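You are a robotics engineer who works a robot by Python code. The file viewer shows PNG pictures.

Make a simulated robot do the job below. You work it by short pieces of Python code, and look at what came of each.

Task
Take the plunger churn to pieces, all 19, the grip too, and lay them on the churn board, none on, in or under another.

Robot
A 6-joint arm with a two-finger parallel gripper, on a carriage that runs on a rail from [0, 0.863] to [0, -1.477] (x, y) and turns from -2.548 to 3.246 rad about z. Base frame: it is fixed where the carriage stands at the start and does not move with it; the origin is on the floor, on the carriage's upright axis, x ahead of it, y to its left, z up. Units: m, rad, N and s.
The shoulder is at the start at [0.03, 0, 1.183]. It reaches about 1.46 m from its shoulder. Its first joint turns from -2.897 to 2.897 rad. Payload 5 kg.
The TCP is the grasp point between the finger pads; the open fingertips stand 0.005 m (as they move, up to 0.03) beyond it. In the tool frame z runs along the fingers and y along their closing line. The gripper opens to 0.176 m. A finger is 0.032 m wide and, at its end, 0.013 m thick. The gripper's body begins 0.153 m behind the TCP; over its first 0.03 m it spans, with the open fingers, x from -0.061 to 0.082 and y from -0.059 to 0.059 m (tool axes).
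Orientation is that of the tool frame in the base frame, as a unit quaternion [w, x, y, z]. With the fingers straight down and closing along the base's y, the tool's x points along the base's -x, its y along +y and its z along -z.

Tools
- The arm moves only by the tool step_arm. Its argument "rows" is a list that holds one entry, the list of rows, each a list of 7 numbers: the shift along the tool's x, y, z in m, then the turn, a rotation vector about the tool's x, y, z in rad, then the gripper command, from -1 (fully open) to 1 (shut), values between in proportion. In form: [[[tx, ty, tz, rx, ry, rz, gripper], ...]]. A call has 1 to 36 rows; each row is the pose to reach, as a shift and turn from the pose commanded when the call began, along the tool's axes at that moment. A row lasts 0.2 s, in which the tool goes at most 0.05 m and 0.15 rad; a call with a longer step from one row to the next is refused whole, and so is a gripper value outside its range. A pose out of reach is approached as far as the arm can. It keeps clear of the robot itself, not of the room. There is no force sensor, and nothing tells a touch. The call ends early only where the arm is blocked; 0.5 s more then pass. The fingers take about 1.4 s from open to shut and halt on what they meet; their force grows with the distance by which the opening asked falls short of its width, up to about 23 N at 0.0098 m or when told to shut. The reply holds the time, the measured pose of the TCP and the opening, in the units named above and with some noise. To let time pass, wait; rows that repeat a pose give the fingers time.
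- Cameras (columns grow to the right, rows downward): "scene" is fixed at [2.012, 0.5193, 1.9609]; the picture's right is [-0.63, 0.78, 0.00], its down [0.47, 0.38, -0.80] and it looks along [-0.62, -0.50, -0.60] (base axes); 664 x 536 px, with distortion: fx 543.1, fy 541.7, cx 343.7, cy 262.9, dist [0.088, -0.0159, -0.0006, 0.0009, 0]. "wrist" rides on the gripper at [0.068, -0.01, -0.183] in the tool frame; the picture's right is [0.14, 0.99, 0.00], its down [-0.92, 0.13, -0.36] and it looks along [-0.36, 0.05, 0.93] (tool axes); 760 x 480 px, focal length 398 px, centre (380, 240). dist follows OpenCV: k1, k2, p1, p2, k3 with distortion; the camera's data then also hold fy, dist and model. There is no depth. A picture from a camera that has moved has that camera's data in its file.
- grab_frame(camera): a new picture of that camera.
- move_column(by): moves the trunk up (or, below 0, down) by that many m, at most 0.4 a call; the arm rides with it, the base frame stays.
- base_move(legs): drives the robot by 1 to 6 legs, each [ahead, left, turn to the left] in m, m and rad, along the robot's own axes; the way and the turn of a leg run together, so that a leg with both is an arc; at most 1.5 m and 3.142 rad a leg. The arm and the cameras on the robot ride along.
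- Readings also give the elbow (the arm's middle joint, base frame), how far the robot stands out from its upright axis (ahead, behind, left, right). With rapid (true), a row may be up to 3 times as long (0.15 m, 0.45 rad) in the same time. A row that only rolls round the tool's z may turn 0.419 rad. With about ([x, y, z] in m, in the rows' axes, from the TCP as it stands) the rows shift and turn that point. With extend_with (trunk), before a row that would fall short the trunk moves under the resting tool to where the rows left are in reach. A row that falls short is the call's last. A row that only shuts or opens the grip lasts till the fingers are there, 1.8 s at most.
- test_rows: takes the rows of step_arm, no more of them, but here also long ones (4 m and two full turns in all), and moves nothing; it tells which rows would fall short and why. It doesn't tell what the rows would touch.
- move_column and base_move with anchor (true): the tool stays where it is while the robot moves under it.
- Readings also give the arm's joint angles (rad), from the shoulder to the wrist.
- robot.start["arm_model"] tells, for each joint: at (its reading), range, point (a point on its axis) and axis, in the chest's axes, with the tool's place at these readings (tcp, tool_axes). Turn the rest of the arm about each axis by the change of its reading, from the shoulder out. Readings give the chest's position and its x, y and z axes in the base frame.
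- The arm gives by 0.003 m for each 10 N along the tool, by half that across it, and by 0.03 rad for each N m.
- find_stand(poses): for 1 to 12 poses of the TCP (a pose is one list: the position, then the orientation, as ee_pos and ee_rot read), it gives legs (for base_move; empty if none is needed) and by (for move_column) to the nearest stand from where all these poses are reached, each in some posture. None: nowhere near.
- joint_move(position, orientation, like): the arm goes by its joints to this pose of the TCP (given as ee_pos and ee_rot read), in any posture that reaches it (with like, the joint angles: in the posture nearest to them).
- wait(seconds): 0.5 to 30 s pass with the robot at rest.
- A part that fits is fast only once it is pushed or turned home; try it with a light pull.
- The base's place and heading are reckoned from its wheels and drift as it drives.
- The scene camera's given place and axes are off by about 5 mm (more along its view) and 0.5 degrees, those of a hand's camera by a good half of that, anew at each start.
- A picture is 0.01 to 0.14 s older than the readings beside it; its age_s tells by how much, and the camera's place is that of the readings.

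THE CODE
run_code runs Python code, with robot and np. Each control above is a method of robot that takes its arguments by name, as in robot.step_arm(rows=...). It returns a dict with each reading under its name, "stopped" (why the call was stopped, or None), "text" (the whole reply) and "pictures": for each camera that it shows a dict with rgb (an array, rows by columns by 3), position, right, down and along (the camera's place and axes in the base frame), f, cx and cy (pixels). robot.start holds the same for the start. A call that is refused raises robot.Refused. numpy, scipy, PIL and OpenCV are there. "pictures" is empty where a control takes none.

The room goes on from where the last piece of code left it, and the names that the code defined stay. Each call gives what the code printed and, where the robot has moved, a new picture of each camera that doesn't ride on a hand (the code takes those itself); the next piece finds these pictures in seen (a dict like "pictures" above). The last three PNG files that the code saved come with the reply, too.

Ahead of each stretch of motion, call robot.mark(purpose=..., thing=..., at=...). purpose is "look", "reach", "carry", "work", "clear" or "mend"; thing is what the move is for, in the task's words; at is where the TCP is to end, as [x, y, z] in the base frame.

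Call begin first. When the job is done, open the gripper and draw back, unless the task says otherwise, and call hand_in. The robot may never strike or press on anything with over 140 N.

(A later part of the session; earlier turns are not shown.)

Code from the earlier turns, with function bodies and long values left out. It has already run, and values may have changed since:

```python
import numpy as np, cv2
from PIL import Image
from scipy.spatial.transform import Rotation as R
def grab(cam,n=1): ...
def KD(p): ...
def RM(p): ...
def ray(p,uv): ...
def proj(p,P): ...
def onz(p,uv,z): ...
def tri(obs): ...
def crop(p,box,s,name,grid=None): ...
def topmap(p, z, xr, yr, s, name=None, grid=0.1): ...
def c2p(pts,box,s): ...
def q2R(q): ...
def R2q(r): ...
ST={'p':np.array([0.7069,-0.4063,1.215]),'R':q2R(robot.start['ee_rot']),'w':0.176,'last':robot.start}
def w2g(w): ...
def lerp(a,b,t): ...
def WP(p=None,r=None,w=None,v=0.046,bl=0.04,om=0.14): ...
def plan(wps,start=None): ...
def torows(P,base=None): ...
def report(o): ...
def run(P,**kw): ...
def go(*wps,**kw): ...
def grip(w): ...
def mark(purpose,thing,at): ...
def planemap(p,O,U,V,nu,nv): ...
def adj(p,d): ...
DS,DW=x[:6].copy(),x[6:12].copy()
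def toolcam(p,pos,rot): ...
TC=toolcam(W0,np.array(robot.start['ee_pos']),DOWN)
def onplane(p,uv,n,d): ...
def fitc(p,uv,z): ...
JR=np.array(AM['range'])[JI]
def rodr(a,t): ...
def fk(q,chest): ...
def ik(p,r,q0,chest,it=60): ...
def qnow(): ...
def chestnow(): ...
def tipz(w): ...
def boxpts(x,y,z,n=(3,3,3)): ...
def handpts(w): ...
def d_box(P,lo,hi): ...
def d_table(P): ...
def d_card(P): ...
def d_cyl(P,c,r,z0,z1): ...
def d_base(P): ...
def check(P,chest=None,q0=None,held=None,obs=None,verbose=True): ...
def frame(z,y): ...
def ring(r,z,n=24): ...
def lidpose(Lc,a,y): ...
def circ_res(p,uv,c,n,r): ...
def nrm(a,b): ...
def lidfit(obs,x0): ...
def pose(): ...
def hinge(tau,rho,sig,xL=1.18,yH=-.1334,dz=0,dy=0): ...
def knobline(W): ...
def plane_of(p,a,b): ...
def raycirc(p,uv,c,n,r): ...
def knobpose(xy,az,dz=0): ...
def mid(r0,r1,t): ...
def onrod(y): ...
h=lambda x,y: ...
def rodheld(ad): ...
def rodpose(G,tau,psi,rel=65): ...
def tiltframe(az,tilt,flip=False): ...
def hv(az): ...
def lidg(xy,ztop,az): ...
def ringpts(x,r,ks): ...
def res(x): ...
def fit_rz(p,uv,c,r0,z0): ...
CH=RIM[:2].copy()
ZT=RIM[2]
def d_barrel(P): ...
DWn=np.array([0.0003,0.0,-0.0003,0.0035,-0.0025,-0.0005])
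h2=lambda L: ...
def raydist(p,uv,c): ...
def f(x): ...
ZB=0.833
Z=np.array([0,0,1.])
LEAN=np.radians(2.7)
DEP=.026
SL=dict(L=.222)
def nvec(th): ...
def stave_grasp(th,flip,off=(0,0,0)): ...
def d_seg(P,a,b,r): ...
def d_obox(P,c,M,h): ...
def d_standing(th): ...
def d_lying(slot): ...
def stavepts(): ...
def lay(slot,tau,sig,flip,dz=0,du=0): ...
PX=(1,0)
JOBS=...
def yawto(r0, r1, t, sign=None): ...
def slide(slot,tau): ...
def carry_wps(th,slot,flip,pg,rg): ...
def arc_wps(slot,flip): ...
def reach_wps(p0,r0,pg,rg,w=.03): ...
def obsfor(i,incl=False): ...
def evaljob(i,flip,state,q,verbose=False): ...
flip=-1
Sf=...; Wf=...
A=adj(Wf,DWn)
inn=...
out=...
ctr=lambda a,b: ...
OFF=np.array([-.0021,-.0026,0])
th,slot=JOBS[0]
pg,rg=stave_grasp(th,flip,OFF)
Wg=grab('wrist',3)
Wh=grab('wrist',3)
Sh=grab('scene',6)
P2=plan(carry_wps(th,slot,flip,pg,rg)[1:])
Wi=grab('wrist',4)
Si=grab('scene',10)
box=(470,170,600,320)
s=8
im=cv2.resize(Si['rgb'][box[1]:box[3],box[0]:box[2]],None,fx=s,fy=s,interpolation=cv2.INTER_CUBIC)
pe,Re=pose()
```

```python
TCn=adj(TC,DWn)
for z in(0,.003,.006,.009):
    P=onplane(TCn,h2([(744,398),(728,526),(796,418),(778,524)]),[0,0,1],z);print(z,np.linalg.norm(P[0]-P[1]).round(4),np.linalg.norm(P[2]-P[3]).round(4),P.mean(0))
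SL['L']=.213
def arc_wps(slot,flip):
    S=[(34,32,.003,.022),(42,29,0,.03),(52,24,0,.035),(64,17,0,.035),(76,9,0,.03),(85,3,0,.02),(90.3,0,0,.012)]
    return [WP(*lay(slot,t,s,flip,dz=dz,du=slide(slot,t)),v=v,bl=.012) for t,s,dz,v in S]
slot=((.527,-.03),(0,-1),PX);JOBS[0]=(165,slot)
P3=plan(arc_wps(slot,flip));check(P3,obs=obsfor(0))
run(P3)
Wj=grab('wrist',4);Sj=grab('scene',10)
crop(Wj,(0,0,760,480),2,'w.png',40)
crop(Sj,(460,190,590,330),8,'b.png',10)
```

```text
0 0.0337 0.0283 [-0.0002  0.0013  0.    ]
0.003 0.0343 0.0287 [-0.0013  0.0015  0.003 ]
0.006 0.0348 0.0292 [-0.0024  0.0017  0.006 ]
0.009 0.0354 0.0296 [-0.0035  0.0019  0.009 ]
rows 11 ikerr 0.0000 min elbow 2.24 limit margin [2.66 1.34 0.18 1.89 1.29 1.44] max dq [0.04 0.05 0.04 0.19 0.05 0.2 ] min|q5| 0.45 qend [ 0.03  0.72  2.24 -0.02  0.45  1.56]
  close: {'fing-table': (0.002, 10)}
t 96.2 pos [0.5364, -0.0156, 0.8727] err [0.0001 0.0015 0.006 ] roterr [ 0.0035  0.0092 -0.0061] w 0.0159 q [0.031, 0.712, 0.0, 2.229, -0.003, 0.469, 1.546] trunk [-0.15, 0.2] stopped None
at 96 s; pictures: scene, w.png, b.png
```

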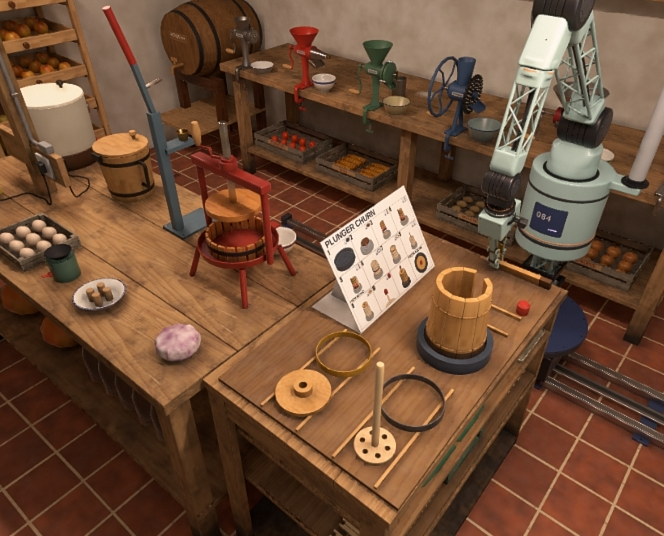

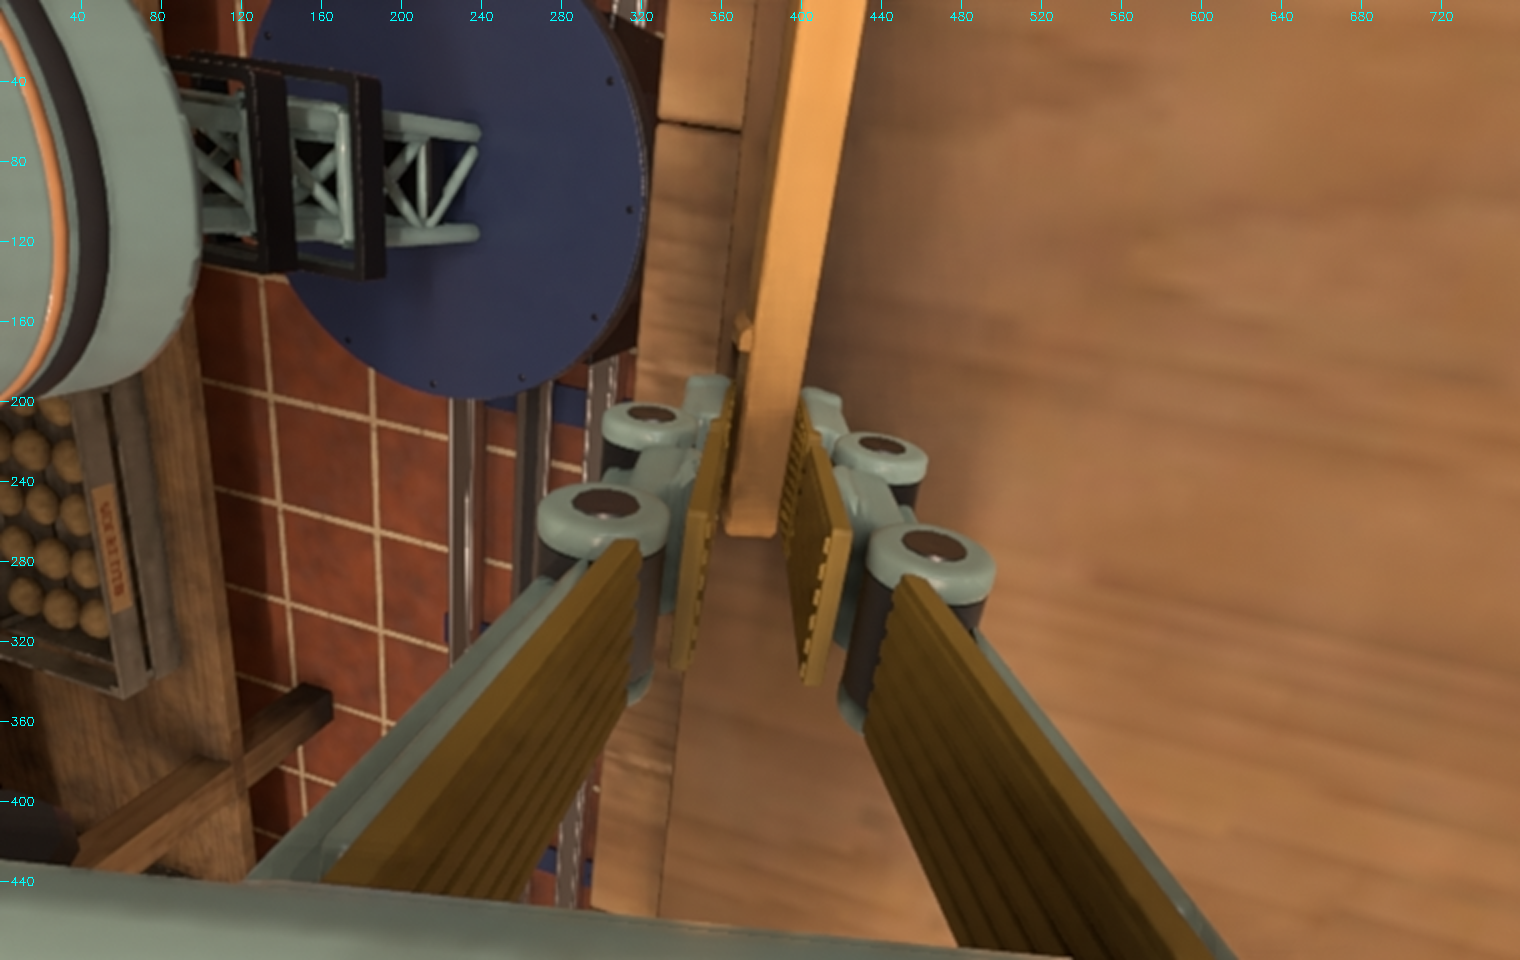

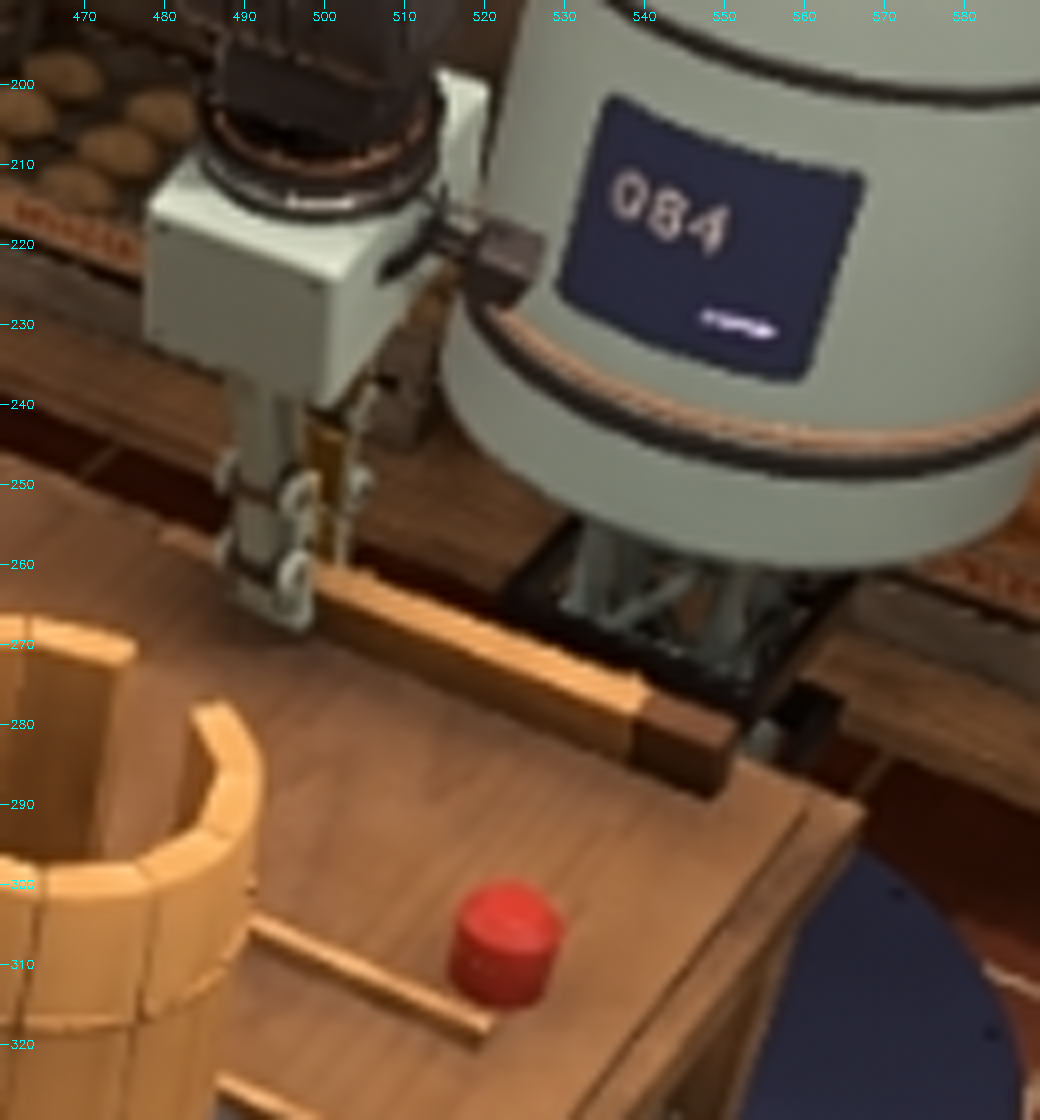

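```python
mark('clear','a stave',ST['p']+ST['R'].apply([0,0,-.07]))
p_=ST['p']+Z*.005; r_=ST['R']
run([(p_,r_,0),(p_,r_,.024),(p_,r_,.024),(p_,r_,.024)])
Wk=grab('wrist',3)
go(WP(p_+r_.apply([0,0,-.075]),v=.03))
Wl=grab('wrist',4);Sl=grab('scene',10)
Image.fromarray(np.vstack([Wk['rgb'],Wl['rgb']])).resize((1140,1440),Image.BICUBIC).save('w.png')
crop(Sl,(420,220,590,330),8,'b.png',10)
```

```text
t 97.4 pos [0.5375, -0.0166, 0.871] err [ 0.0012  0.0005 -0.0007] roterr [ 0.0002 -0.0008  0.0014] w 0.0239 q [0.028, 0.712, 0.0, 2.234, -0.016, 0.457, 1.555] trunk [-0.15, 0.2] stopped None
t 98.6 pos [0.556, -0.0169, 0.9437] err [ 0.0003  0.0002 -0.0005] roterr [ 0.     -0.0038  0.    ] w 0.0239 q [0.028, 0.607, 0.0, 2.182, -0.012, 0.614, 1.552] trunk [-0.15, 0.2] stopped None
at 99 s; pictures: scene, w.png, b.png
```

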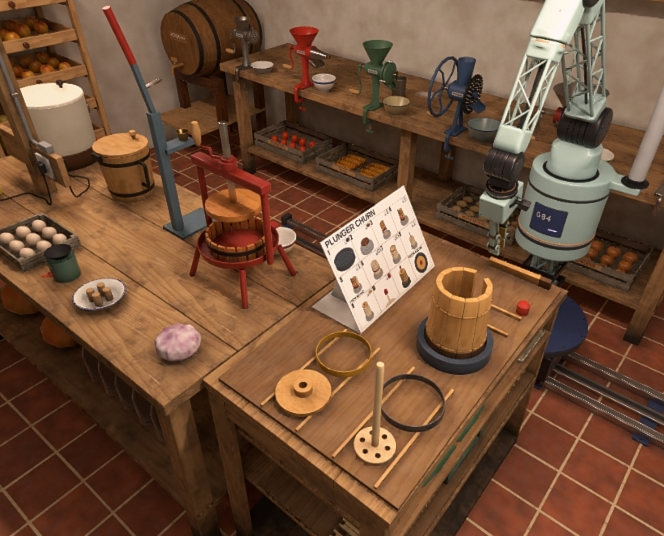

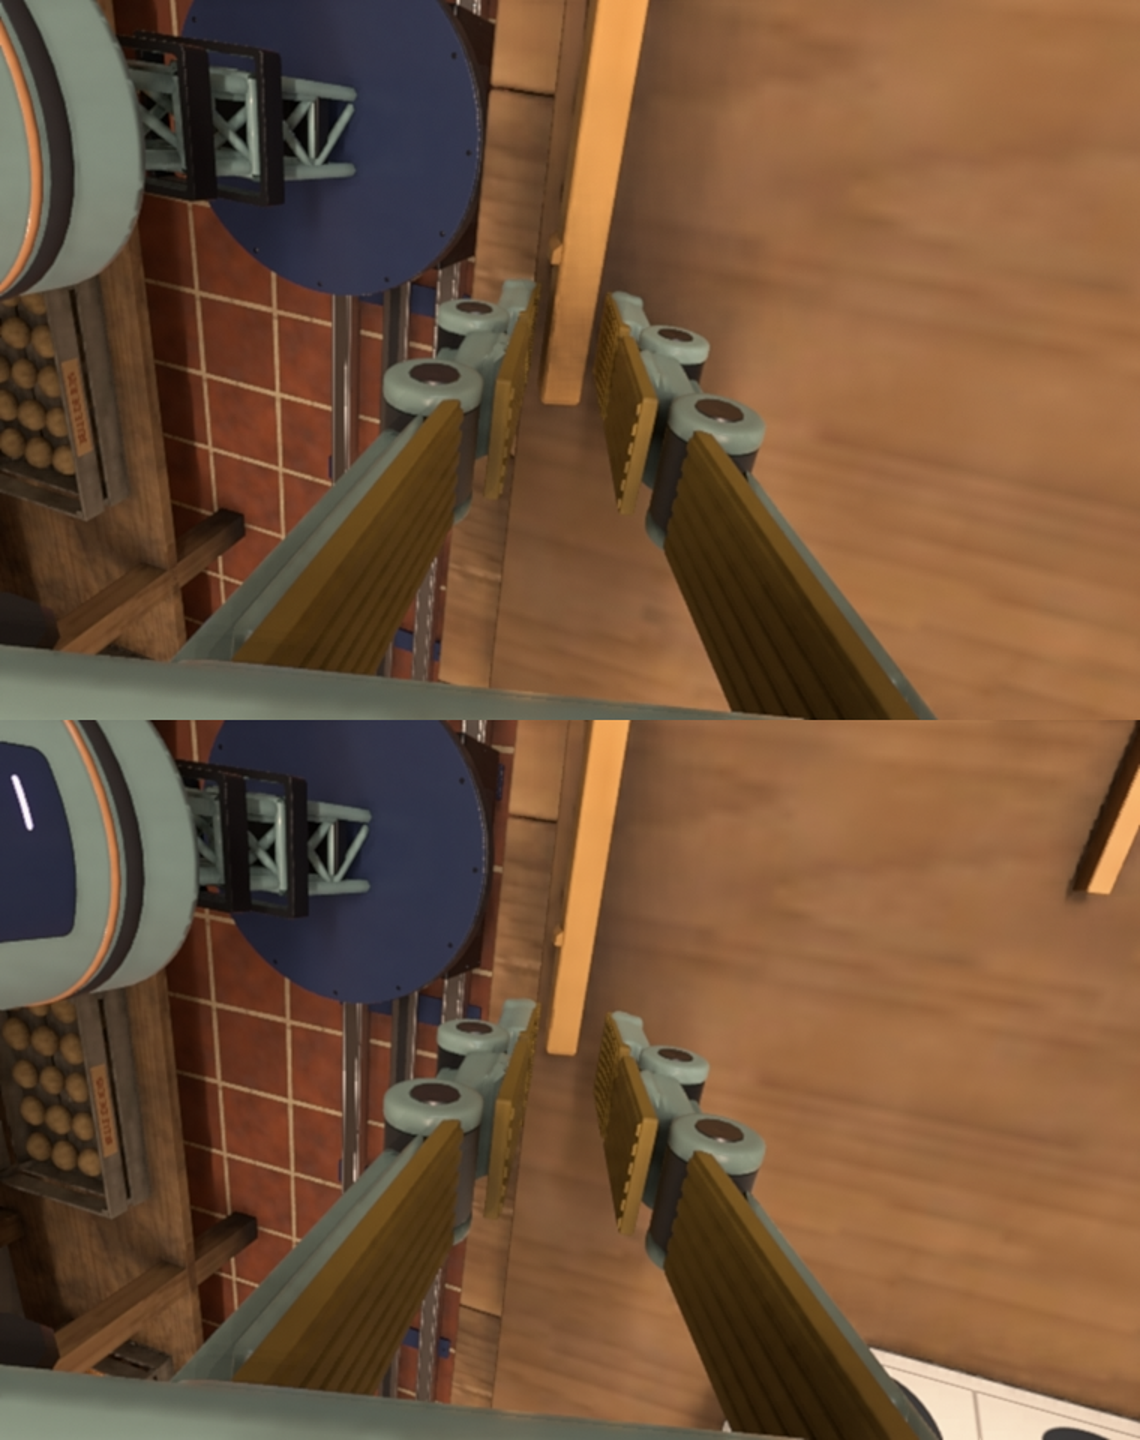

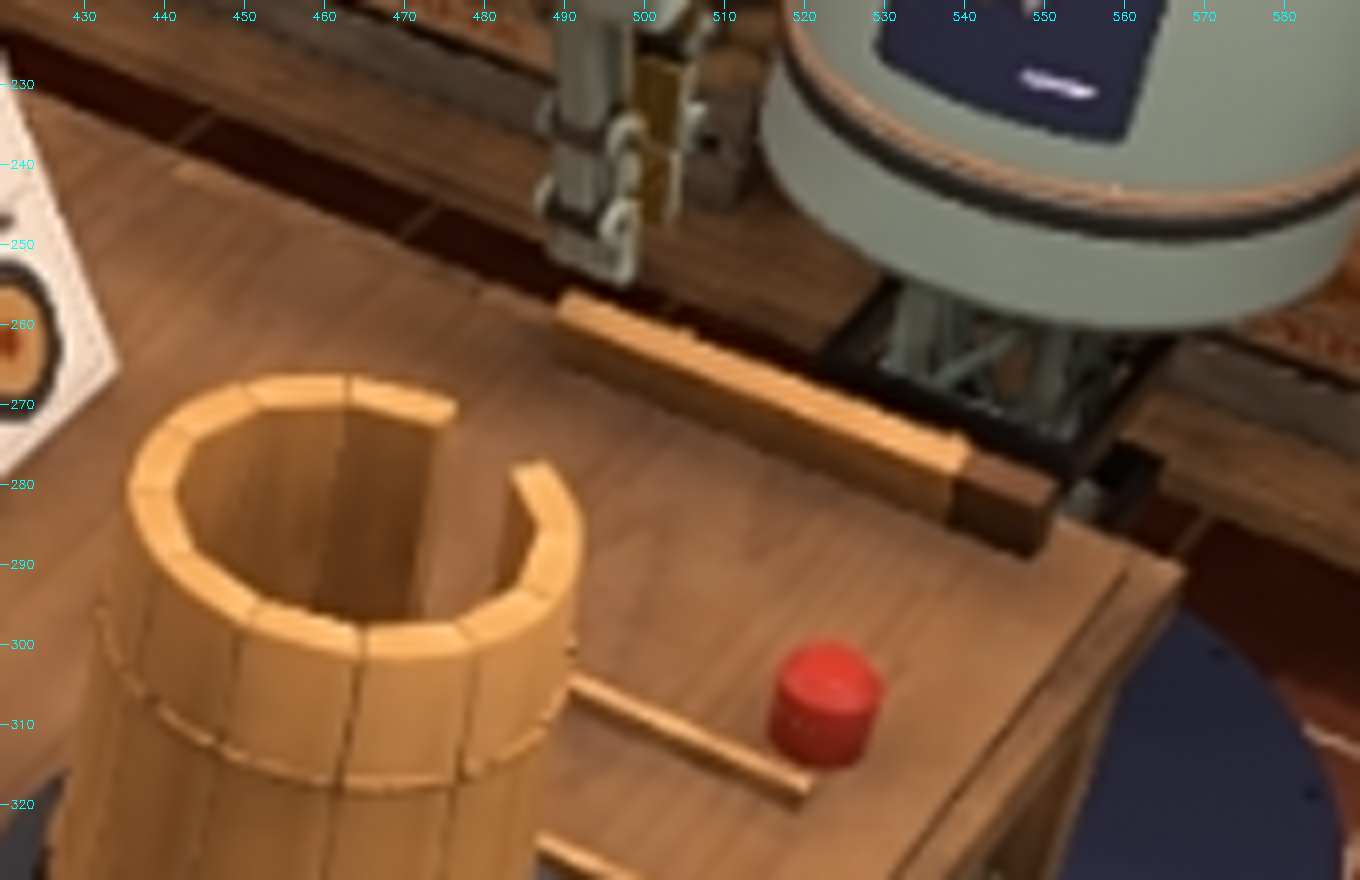

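```python
X,e=tri([(adj(Wk,DWn),np.array([561/1.5-.5,404/1.5-.5])),(adj(Wl,DWn),np.array([562/1.5-.5,(1054-720)/1.5-.5]))]);print('top end',X,e)
Sa=adj(Sl,DS);b=(420,220)
print('top bevel ends',onz(Sa,c2p([(563,303),(1051,494)],b,8),.866),'bottom',onz(Sa,c2p([(553,365),(1030,558)],b,8),.831))
print('board corner',onz(Sa,c2p([(1128,570)],b,8),.83))
# rim seen by the scene camera, now and at the time of the wrist picture
def rimview(S,name=None,s=1600):
    im=topmap(adj(S,DS),ZT-.003,(.86,1.05),(-.03,.16),s*2,None,grid=None)
    for r_ in(.0585,.0715):
        for P in ringpts([.9533,.0648,ZT,.4],r_,range(12)): cv2.circle(im,(int((P[1]+.03)*s*2),int((P[0]-.86)*s*2)),2,(0,255,0),-1)
    return im
Image.fromarray(np.hstack([rimview(Sf),rimview(Sl)])).save('a.png')
```

```text
top end [ 0.5356 -0.0371  0.8656] [array([-1., -0.]), array([0.8, 0. ])]
top bevel ends [[ 0.5505 -0.032   0.866 ]
 [ 0.5431  0.1742  0.866 ]] bottom [[ 0.5471 -0.0318  0.831 ]
 [ 0.5411  0.1734  0.831 ]]
board corner [[0.5222 0.2055 0.83  ]]
at 99 s; pictures: a.png
```

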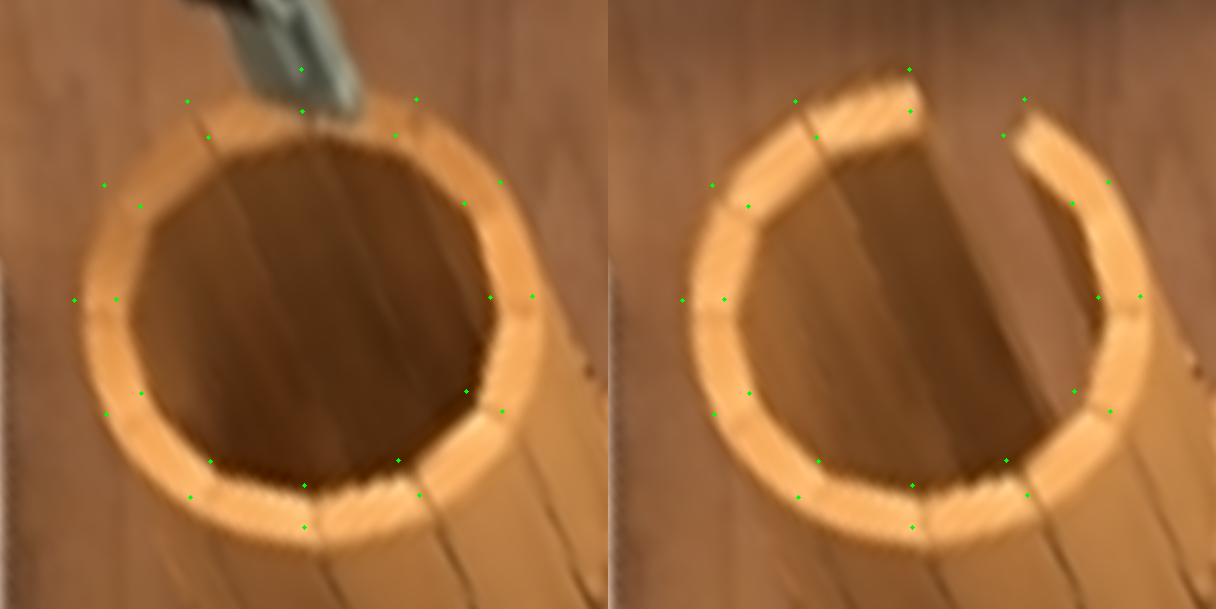

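```python
CH0=np.array([.9533,.0648]); SOFF=np.array([.0045,.003,0])
def stave_grasp(th,flip,off=(0,0,0)):
    n=nvec(th+.5);a=np.cos(LEAN)*Z-np.sin(LEAN)*n;top=np.r_[CH0,ZT]+.065*n+off
    return top+a*(.029-DEP-.001),frame(-a,n*flip)
JOBS=[(165,((.527,-.03),(0,-1),PX)),(195,((.527,-.075),(0,1),PX)),(135,((.572,-.03),(0,-1),PX)),(225,((.572,-.075),(0,1),PX)),(105,((.617,-.03),(0,-1),PX)),(255,((.617,-.075),(0,1),PX)),
 (75,((.663,.044),(0,1),PX)),(285,((.708,.044),(0,1),PX)),(45,((.753,.044),(0,1),PX)),(315,((.798,.044),(0,1),PX)),(15,((.868,-.085),(-1,0),(0,-1))),(345,((.868,-.13),(-1,0),(0,-1)))]
LIFT=dict(dz=.0045)
def arc_wps(slot,flip):
    S=[(34,32,.003,.022),(42,29,0,.03),(52,24,0,.035),(64,17,.3,.035),(76,9,.7,.03),(85,3,1,.02),(90.3,0,1,.012)]
    return [WP(*lay(slot,t,s,flip,dz=(dz if t<40 else dz*LIFT['dz']),du=slide(slot,t)),v=v,bl=.012) for t,s,dz,v in S]
def carry_wps(th,slot,flip,pg,rg):
    n=nvec(th);p1,r1=lay(slot,32,32,flip,dz=.035,du=slide(slot,32));ru=lay(slot,0,0,flip)[1];tl=(r1*ru.inv()).as_rotvec()
    rot=lambda fy,ft:R.from_rotvec(tl*ft)*mid(rg,ru,fy)
    W=[WP(pg+Z*.03,v=.018,bl=0),WP(pg+Z*.06,v=.03,bl=.014)];zc=pg[2]+.064;sx=slot[0][0]
    if slot[1][0]:
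        W.append(WP([1.0,-.035,zc],rot(.45,.2),bl=.04))
    else:
        if n[0]<-.2 and th!=105: via=np.r_[pg[:2],zc]+n*.045+[-.01,0,0]
        else: via=np.r_[CH0,zc]+n*.012+[-.03,0,0]
        W.append(WP(via,rot(.12,0),bl=.03))
        if slot[1][1]<0: W.append(WP([sx+.09,.065,zc-.005],rot(.8,.3),bl=.05))
        elif sx<.64: W.append(WP([sx+.02,-.07,zc-.01],rot(.85,.35),bl=.05))
        else: W.append(WP([sx+.03,0.,zc-.01],rot(.8,.35),bl=.04))
    W.append(WP(p1,r1,bl=.02)); return W
def d_lying(slot):
    top,u,m=np.r_[slot[0],ZB],np.r_[slot[1],0.],np.r_[slot[2],0.];b=np.radians(15);v=np.cos(b)*Z+np.sin(b)*m
    return lambda P:d_obox(P,top-u*.097+v*.018,np.c_[u,v,np.cross(u,v)],[.104,.019,.008])
def evaljob(i,flip,state,q,off=(0,0,0),retreat=True):
    th,slot=JOBS[i];pg,rg=stave_grasp(th,flip,off);O=obsfor(i)
    W=reach_wps(state[0],state[1],pg,rg)
    P1=plan(W if retreat else W[1:],state);Q1,m1,e1=check(P1,q0=q,obs=O,verbose=False)
    P2=plan(carry_wps(th,slot,flip,pg,rg)+arc_wps(slot,flip),(pg,rg,.016));Q2,m2,e2=check(P2,q0=Q1[-1],obs=O,verbose=False)
    nc=len(plan(carry_wps(th,slot,flip,pg,rg),(pg,rg,.016)));_,m3,_=check(P2[4:nc],q0=Q2[4],obs=O,held=stavepts(),verbose=False)
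    Q=np.vstack([Q1,Q2]);lim=np.minimum(Q-JR[:,0],JR[:,1]-Q).min(0)
    return dict(flip=flip,n=(len(P1),len(P2)),lim=lim[[3,5]].round(2),q5=float(np.abs(Q[:,4]).min().round(2)),dq=float(np.abs(np.diff(Q,axis=0)).max().round(2)),e=float(round(max(e1,e2),4)),q=Q2[-1],end=(P2[-1][0],P2[-1][1],.024),P1=P1,P2=[(p,r,0) for p,r,w in P2],pg=pg,
       close={t+':'+a+'-'+b:(round(float(d),3),k_) for t,m in(('r',m1),('c',m2),('h',{k:v for k,v in m3.items() if k[0]=='held'})) for (a,b),(d,k_) in m.items() if d<.01 and not(t=='r' and k_==0)})
def best(i,state,q,**kw):
    c_=[evaljob(i,f,state,q,**kw) for f in(1,-1)];c_.sort(key=lambda r:(r['lim'].min()<.12,sum(r['n'])));r=c_[0]
    print(JOBS[i][0],{k:v for k,v in r.items() if k not in('q','end','P1','P2','pg')});return r
state,q=(ST['p'],ST['R'],ST['w']),qnow()
for i in range(1,12):
    r=best(i,state,q,retreat=i>1);state,q=r['end'],r['q']
```

```text
195 {'flip': -1, 'n': (13, 23), 'lim': array([1.71, 0.39]), 'q5': 0.46, 'dq': 0.26, 'e': 0.0, 'close': {'r:fing-S225': (0.003, 11), 'c:fing-table': (0.005, 22), 'c:fing-S225': (-0.003, 0), 'h:held-table': (0.002, 10)}}
135 {'flip': -1, 'n': (17, 21), 'lim': array([1.93, 0.56]), 'q5': 0.46, 'dq': 0.31, 'e': 0.0, 'close': {'r:fing-S105': (0.007, 15), 'c:fing-table': (0.005, 20), 'c:fing-L165': (0.009, 18), 'c:fing-S105': (0.001, 0)}}
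225 {'flip': -1, 'n': (15, 23), 'lim': array([1.79, 0.48]), 'q5': 0.53, 'dq': 0.25, 'e': 0.0, 'close': {'r:fing-S255': (0.004, 13), 'c:fing-table': (0.005, 22), 'c:fing-L195': (0.009, 20), 'c:fing-S255': (-0.002, 0)}}
105 {'flip': 1, 'n': (19, 23), 'lim': array([1.98, 0.51]), 'q5': 0.54, 'dq': 0.3, 'e': 0.0, 'close': {'r:fing-S75': (0.008, 17), 'c:fing-table': (0.005, 22), 'c:fing-L135': (0.009, 20), 'c:fing-S75': (0.001, 1), 'h:held-table': (0.002, 10)}}
255 {'flip': 1, 'n': (16, 23), 'lim': array([1.85, 0.16]), 'q5': 0.59, 'dq': 0.27, 'e': 0.0, 'close': {'r:fing-S285': (0.005, 14), 'c:fing-table': (0.005, 22), 'c:fing-L225': (0.009, 20), 'c:fing-S285': (-0.001, 0), 'h:held-table': (0.004, 10)}}
75 {'flip': 1, 'n': (19, 26), 'lim': array([2.07, 1.35]), 'q5': 0.61, 'dq': 0.2, 'e': 0.0, 'close': {'r:fing-S45': (0.008, 17), 'c:fing-table': (0.005, 25), 'c:fing-L105': (0.01, 23), 'c:fing-S45': (0.002, 1), 'h:held-table': (0.009, 13)}}
285 {'flip': -1, 'n': (16, 26), 'lim': array([2.1 , 0.63]), 'q5': 0.68, 'dq': 0.24, 'e': 0.0, 'close': {'r:fing-S315': (0.006, 14), 'c:fing-table': (0.005, 25), 'c:fing-L75': (0.009, 23), 'c:fing-S315': (-0.001, 0), 'h:held-table': (0.009, 13)}}
45 {'flip': 1, 'n': (14, 30), 'lim': array([2.13, 1.4 ]), 'q5': 0.75, 'dq': 0.18, 'e': 0.0, 'close': {'r:fing-S15': (0.008, 12), 'c:fing-table': (0.005, 29), 'c:fing-L285': (0.009, 27), 'c:fing-S15': (0.001, 1), 'h:held-table': (0.006, 17)}}
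315 {'flip': -1, 'n': (14, 30), 'lim': array([2.16, 0.75]), 'q5': 0.83, 'dq': 0.21, 'e': 0.0, 'close': {'r:fing-S345': (0.007, 12), 'c:fing-table': (0.005, 29), 'c:fing-base': (0.007, 29), 'c:fing-L45': (0.009, 27), 'c:fing-S345': (0.001, 1)}}
15 {'flip': 1, 'n': (14, 22), 'lim': array([2.37, 1.4 ]), 'q5': 0.13, 'dq': 0.38, 'e': 0.0, 'close': {'r:fing-S345': (0.007, 12), 'c:fing-table': (0.005, 21), 'c:fing-S345': (0.001, 0), 'h:held-table': (0.003, 9), 'h:held-S345': (-0.006, 0)}}
345 {'flip': 1, 'n': (19, 26), 'lim': array([2.23, 1.12]), 'q5': 0.15, 'dq': 0.43, 'e': 0.0, 'close': {'c:fing-table': (0.005, 25), 'c:fing-L15': (0.009, 23), 'h:held-L15': (0.01, 10)}}
at 99 s; pictures: none, as the robot has not moved
```

```python
def d_standing(th):
    n=nvec(th+.5);a=np.cos(LEAN)*Z-np.sin(LEAN)*n;e=np.cross(Z,n);c=np.r_[CH0,ZT]+.065*n-a*.106
    return lambda P:d_obox(P,c,np.c_[np.cross(e,a),e,a],[.008,.018,.106])
def rimview(S,s=3600):
    im=topmap(adj(S,DS),ZT-.003,(.86+SOFF[0],1.05+SOFF[0]),(-.03+SOFF[1],.16+SOFF[1]),s,None,grid=None)
    for r_ in(.0585,.0715):
        for P in ringpts([*CH0,ZT,.4],r_,range(12)): cv2.circle(im,(int((P[1]+.03)*s),int((P[0]-.86)*s)),2,(0,255,0),-1)
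    return im
def release(w=.024):
    mark('clear','a stave',ST['p']+ST['R'].apply([0,0,-.07]))
    ez=ST['last']['ee_pos'][2]-ST['p'][2]
    if ez>.003:
        p_=ST['p']+Z*(ez-.001);run([(p_,ST['R'],0)]+[(p_,ST['R'],w)]*3)
    else: grip(w)
def do_stave(i,off=(0,0,0),holding=True):
    global LAST
    r=best(i,(ST['p'],ST['R'],.024),qnow(),off=off,retreat=holding)
    assert r['e']<1e-3 and r['lim'].min()>.1
    if holding:
        release(); r=evaljob(i,r['flip'],(ST['p'],ST['R'],ST['w']),qnow(),off=off)
    mark('reach','a stave',r['pg']); o=run(r['P1'])
    Wa=grab('wrist',2);LAST=dict(r=r,Wa=Wa)
    if o['ee_pos'][2]-ST['p'][2]>.0028: crop(Wa,(0,0,760,480),2,'w.png',40); raise RuntimeError('finger landed on something')
    o=grip(0);Wb=grab('wrist',2)
    if not .013<o['width']<.019: crop(Wb,(0,0,760,480),2,'w.png',40); raise RuntimeError('odd width')
    mark('carry','a stave',r['P2'][-1][0]); run(r['P2'])
    Wc=grab('wrist',2);S=grab('scene',8);LAST.update(Wb=Wb,Wc=Wc,S=S)
    Image.fromarray(np.vstack([np.hstack([Wa['rgb'][60:400,190:570],Wb['rgb'][60:400,190:570]]),Wc['rgb']])).resize((1140,1230),Image.BICUBIC).save('w.png')
    a=rimview(S);b_=cv2.resize(S['rgb'][200:371,400:590],None,fx=4,fy=4,interpolation=cv2.INTER_CUBIC)
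    hh=min(a.shape[0],b_.shape[0]);Image.fromarray(np.hstack([a[:hh],b_[:hh]])).save('a.png')
do_stave(1,off=np.array([-.001,0,0]),holding=False)
```

```text
195 {'flip': -1, 'n': (13, 23), 'lim': array([1.71, 0.39]), 'q5': 0.46, 'dq': 0.26, 'e': 0.0, 'close': {'r:fing-S225': (0.005, 11), 'c:fing-table': (0.005, 22), 'c:fing-S225': (-0.001, 0), 'h:held-table': (0.002, 10)}}
t 101.8 pos [0.8905, 0.048, 1.0675] err [ 0.0007  0.0005 -0.0011] roterr [ 0.0009 -0.0013  0.0005] w 0.0299 q [-0.058, 0.731, 0.0, 1.457, -0.01, 1.0, 1.365] trunk [-0.15, 0.2] stopped None
t 102.6 pos [0.8903, 0.048, 1.0677] err [ 0.0005  0.0005 -0.0009] roterr [ 0.0009 -0.0013  0.0005] w 0.0155 q [-0.058, 0.731, 0.0, 1.456, -0.009, 1.0, 1.365] trunk [-0.15, 0.2] stopped None
t 107.6 pos [0.5365, -0.087, 0.876] err [0.0002 0.0009 0.0048] roterr [-0.0007  0.012   0.0057] w 0.0155 q [0.145, 0.71, 0.0, 2.215, -0.084, 0.489, 1.501] trunk [-0.15, 0.2] stopped None
at 108 s; pictures: scene, w.png, a.png
```

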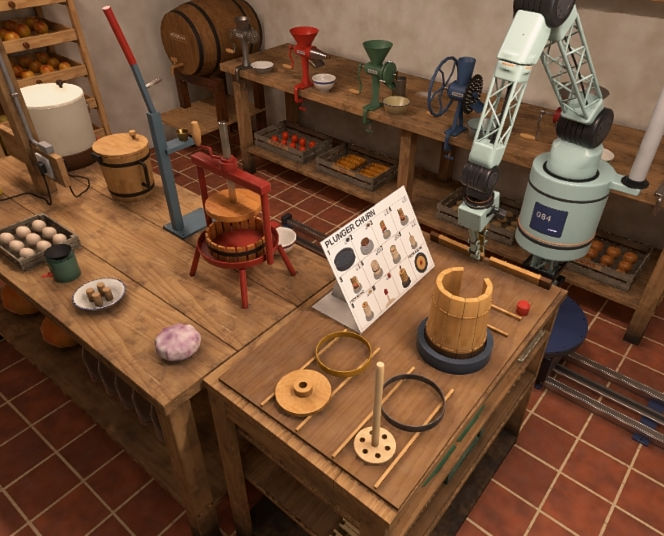

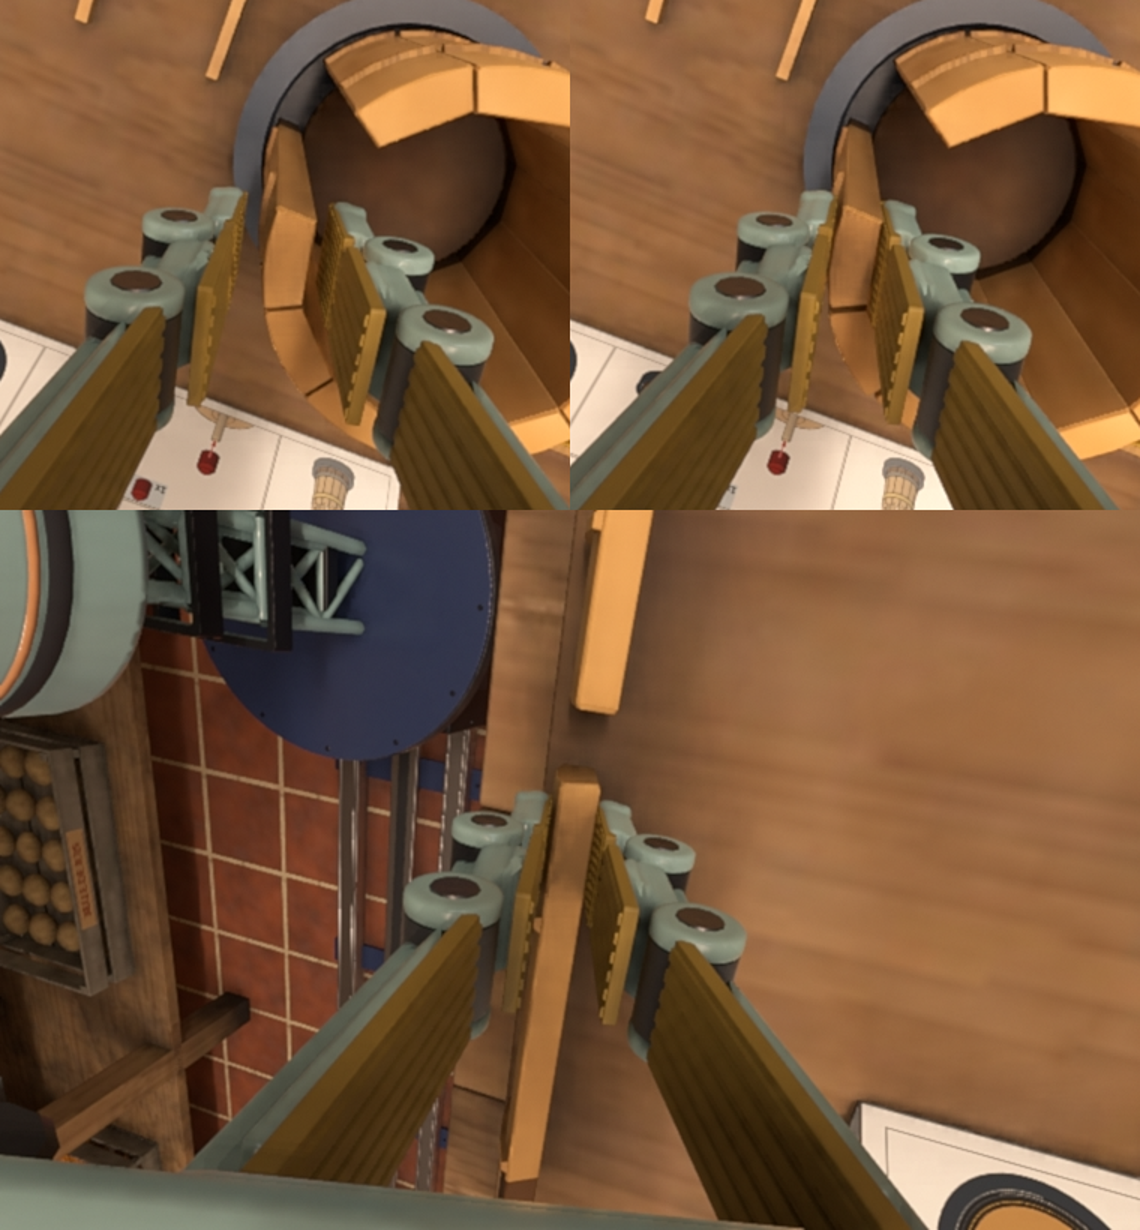

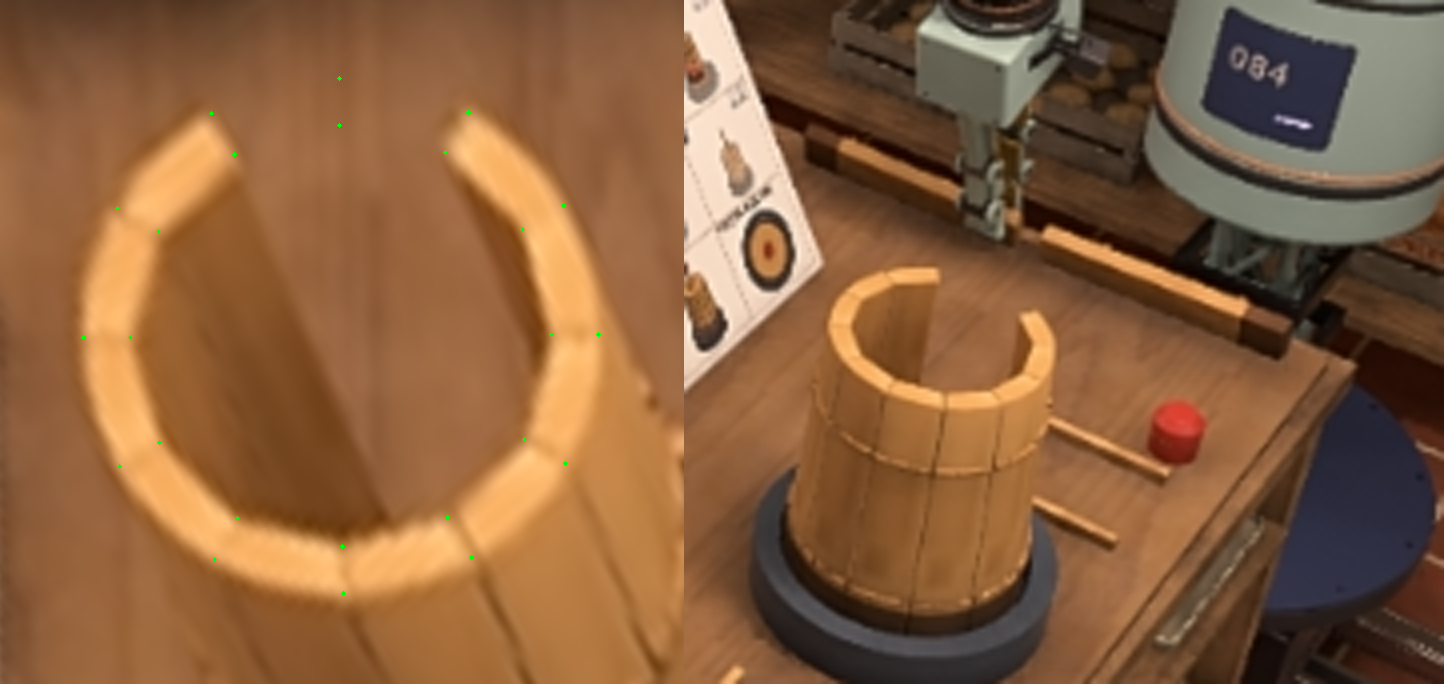

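```python
def arc_wps(slot,flip):
    xt=lay(slot,90,0,flip)[1].apply([1,0,0]); lift=.006 if xt[:2]@np.array(slot[1])<0 else .0085
    S=[(34,32,.003,.022),(42,29,0,.03),(52,24,0,.035),(64,17,.3,.035),(76,9,.7,.03),(85,3,1,.02),(90.3,0,1,.012)]
    return [WP(*lay(slot,t,s,flip,dz=(dz if t<40 else dz*lift),du=slide(slot,t)),v=v,bl=.012) for t,s,dz,v in S]
do_stave(2)
```

```text
135 {'flip': -1, 'n': (17, 21), 'lim': array([1.94, 0.56]), 'q5': 0.49, 'dq': 0.31, 'e': 0.0, 'close': {'r:fing-S105': (0.006, 15), 'c:fing-table': (0.007, 20), 'c:fing-L165': (0.009, 18), 'c:fing-S105': (-0.001, 0)}}
t 108.7 pos [0.537, -0.088, 0.8745] err [ 0.0007 -0.0001 -0.0005] roterr [-0.0014  0.0036  0.0001] w 0.0237 q [0.147, 0.71, 0.0, 2.22, -0.086, 0.473, 1.506] trunk [-0.15, 0.2] stopped None
t 112.4 pos [0.9072, 0.1103, 1.0682] err [ 0.0002  0.     -0.0004] roterr [0.0035 0.0034 0.0007] w 0.0288 q [-0.112, 0.757, 0.0, 1.401, 0.044, 1.016, 2.433] trunk [-0.15, 0.2] stopped None
t 113.1 pos [0.9077, 0.1106, 1.066] err [ 0.0007  0.0003 -0.0026] roterr [0.0035 0.0034 0.0007] w 0.016 q [-0.112, 0.757, 0.0, 1.403, 0.044, 1.014, 2.433] trunk [-0.15, 0.2] stopped None
t 117.6 pos [0.5821, -0.016, 0.8763] err [0.0008 0.0011 0.0036] roterr [-0.0026  0.0048  0.0018] w 0.016 q [0.024, 0.73, 0.0, 2.131, -0.017, 0.548, 1.559] trunk [-0.15, 0.2] stopped None
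at 118 s; pictures: scene, w.png, a.png
```

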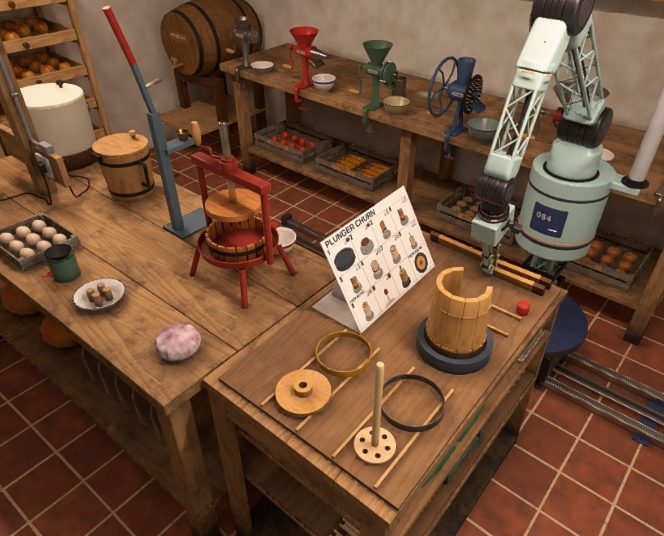

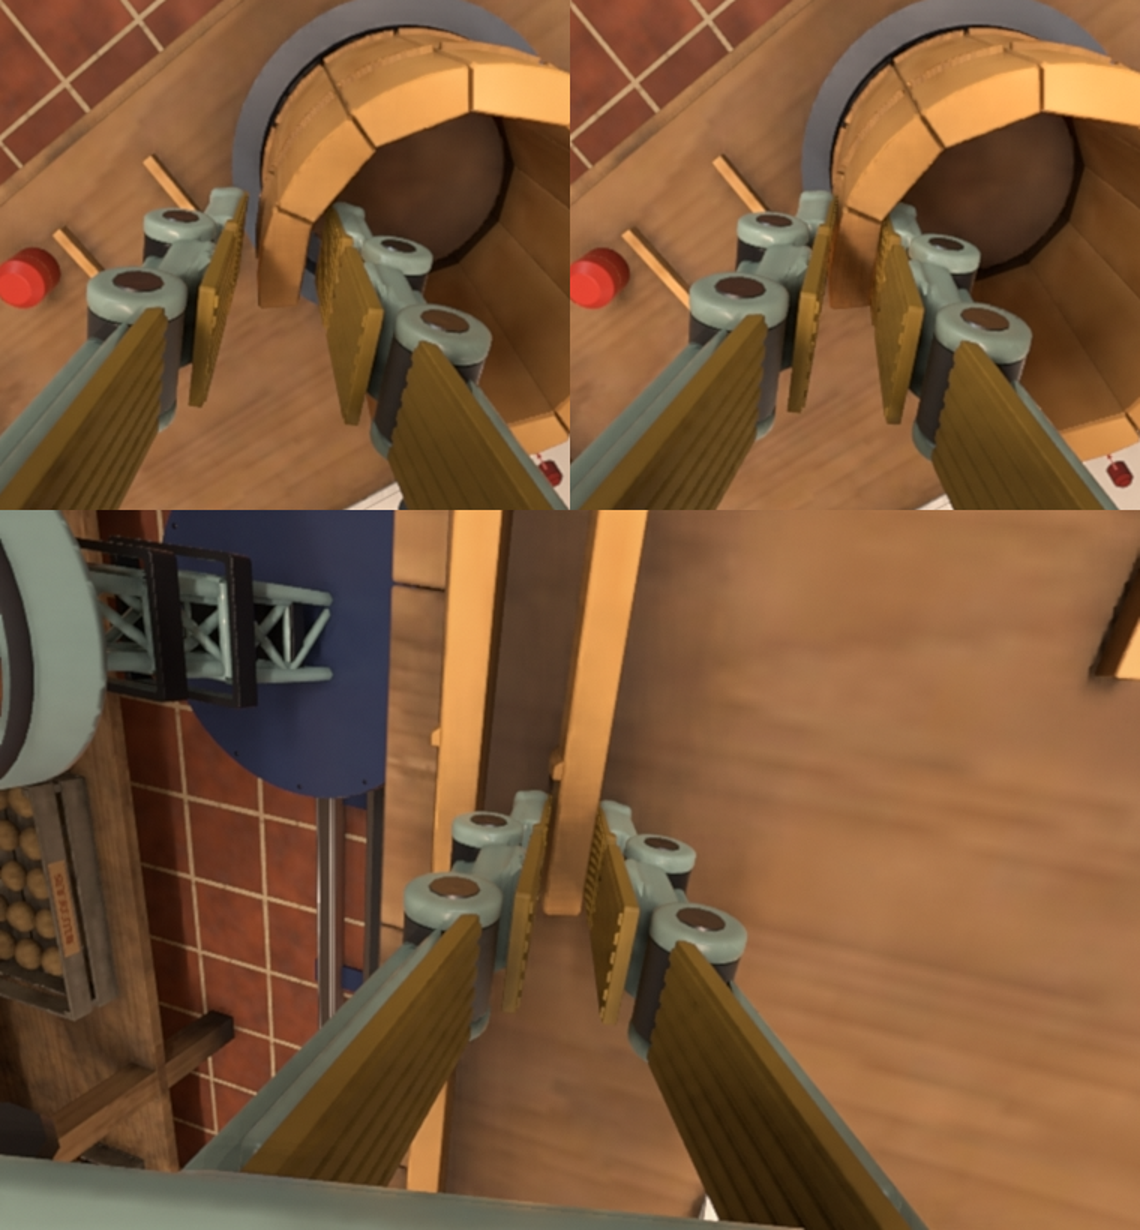

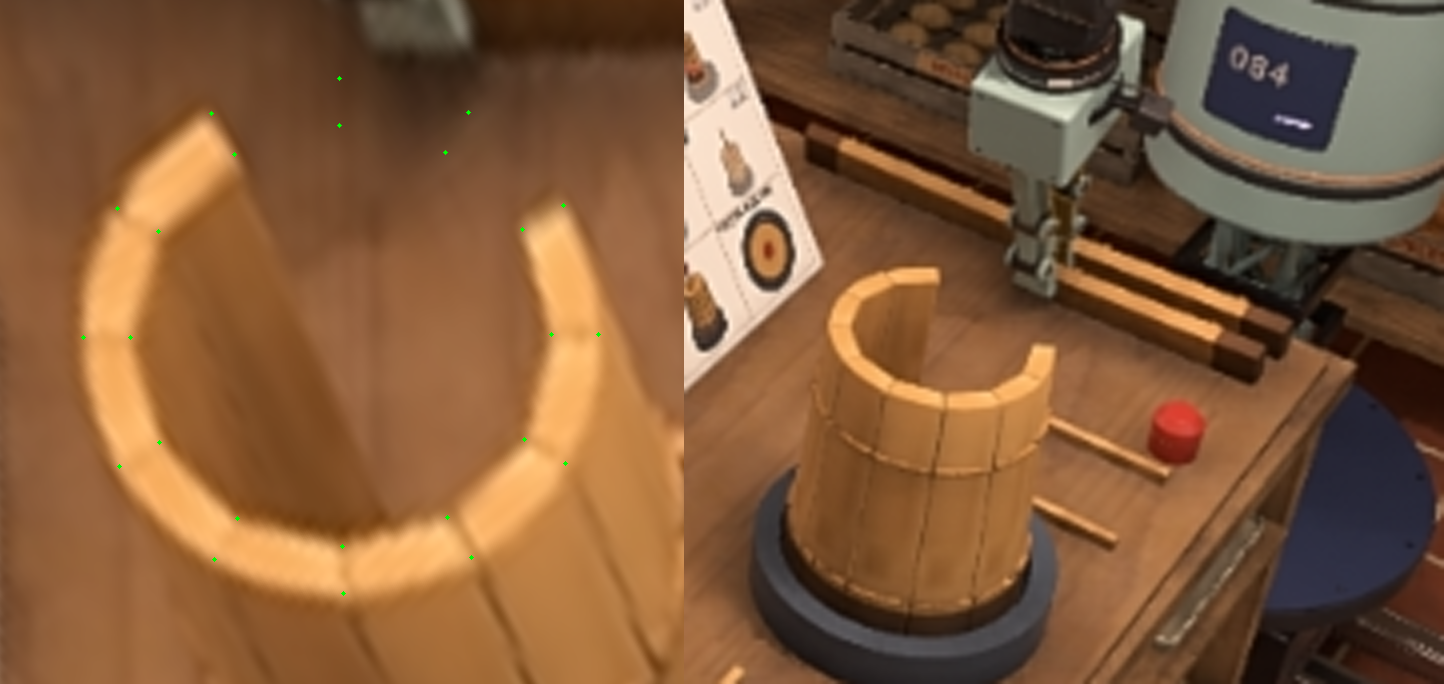

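```python
import inspect
for j in JOBS: print(j)
print(ST)
from PIL import Image
S=robot.grab_frame(camera='scene')['pictures']['scene']
W=robot.grab_frame(camera='wrist')['pictures']['wrist']
Image.fromarray(S['rgb']).resize((1328,1072),Image.LANCZOS).save('s.png')
Image.fromarray(W['rgb']).save('w.png')
```

```text
(165, ((0.527, -0.03), (0, -1), (1, 0)))
(195, ((0.527, -0.075), (0, 1), (1, 0)))
(135, ((0.572, -0.03), (0, -1), (1, 0)))
(225, ((0.572, -0.075), (0, 1), (1, 0)))
(105, ((0.617, -0.03), (0, -1), (1, 0)))
(255, ((0.617, -0.075), (0, 1), (1, 0)))
(75, ((0.663, 0.044), (0, 1), (1, 0)))
(285, ((0.708, 0.044), (0, 1), (1, 0)))
(45, ((0.753, 0.044), (0, 1), (1, 0)))
(315, ((0.798, 0.044), (0, 1), (1, 0)))
(15, ((0.868, -0.085), (-1, 0), (0, -1)))
(345, ((0.868, -0.13), (-1, 0), (0, -1)))
{'p': array([ 0.5813, -0.0171,  0.8727]), 'R': Rotation.from_matrix(array([[-0.0014,  0.9659, -0.2588],
                            [ 1.    ,  0.0014, -0.0002],
                            [ 0.0002, -0.2588, -0.9659]])), 'w': 0, 'last': {'stopped': None, 'text': "t: 117.6\nee_pos: [0.5821, -0.016, 0.8763]\nee_rot: [-0.093, 0.7, 0.702, -0.095]\nwidth: 0.016\njoint angles: [0.024, 0.73, 0.0, 2.131, -0.017, 0.548, 1.559]\nelbow: [0.5003, -0.0133, 1.6365]\njoints allow a turn about the tool's z of: [1.396, -4.538]\ntrunk travel left (down, up): [-0.15, 0.2]\nrobot x, y, heading: [0.0015, -0.0043, -0.001]\nstands out: [0.723, 0.247, 1.093, 1.707]\nchest position: [-0.0, 0.001, 1.1829]\nchest axes: [[1.0, 0.0002, 0.0002], [-0.0002, 1.0, -0.0003], [-0.0002, 0.0003, 1.0]]", 't': 117.6, 'ee_pos': [0.5821, -0.016, 0.8763], 'ee_rot': [-0.093, 0.7, 0.702, -0.095], 'width': 0.016, 'joint angles': [0.024, 0.73, 0.0, 2.131, -0.017, 0.548, 1.559], 'elbow': [0.5003, -0.0133, 1.6365], "joints allow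 a turn about the tool's z of": [1.396, -4.538], 'trunk travel left (down, up)': [-0.15, 0.2], 'robot x, y, heading': [0.0015, -0.0043, -0.001], 'stands out': [0.723, 0.247, 1.093, 1.707], 'chest position': [-0.0, 0.001, 1.1829], 'chest axes': [[1.0, 0.0002, 0.0002], [-0.0002, 1.0, -0.0003], [-0.0002, 0.0003, 1.0]], 'pictures': {}}}
at 118 s; pictures: s.png, w.png
```

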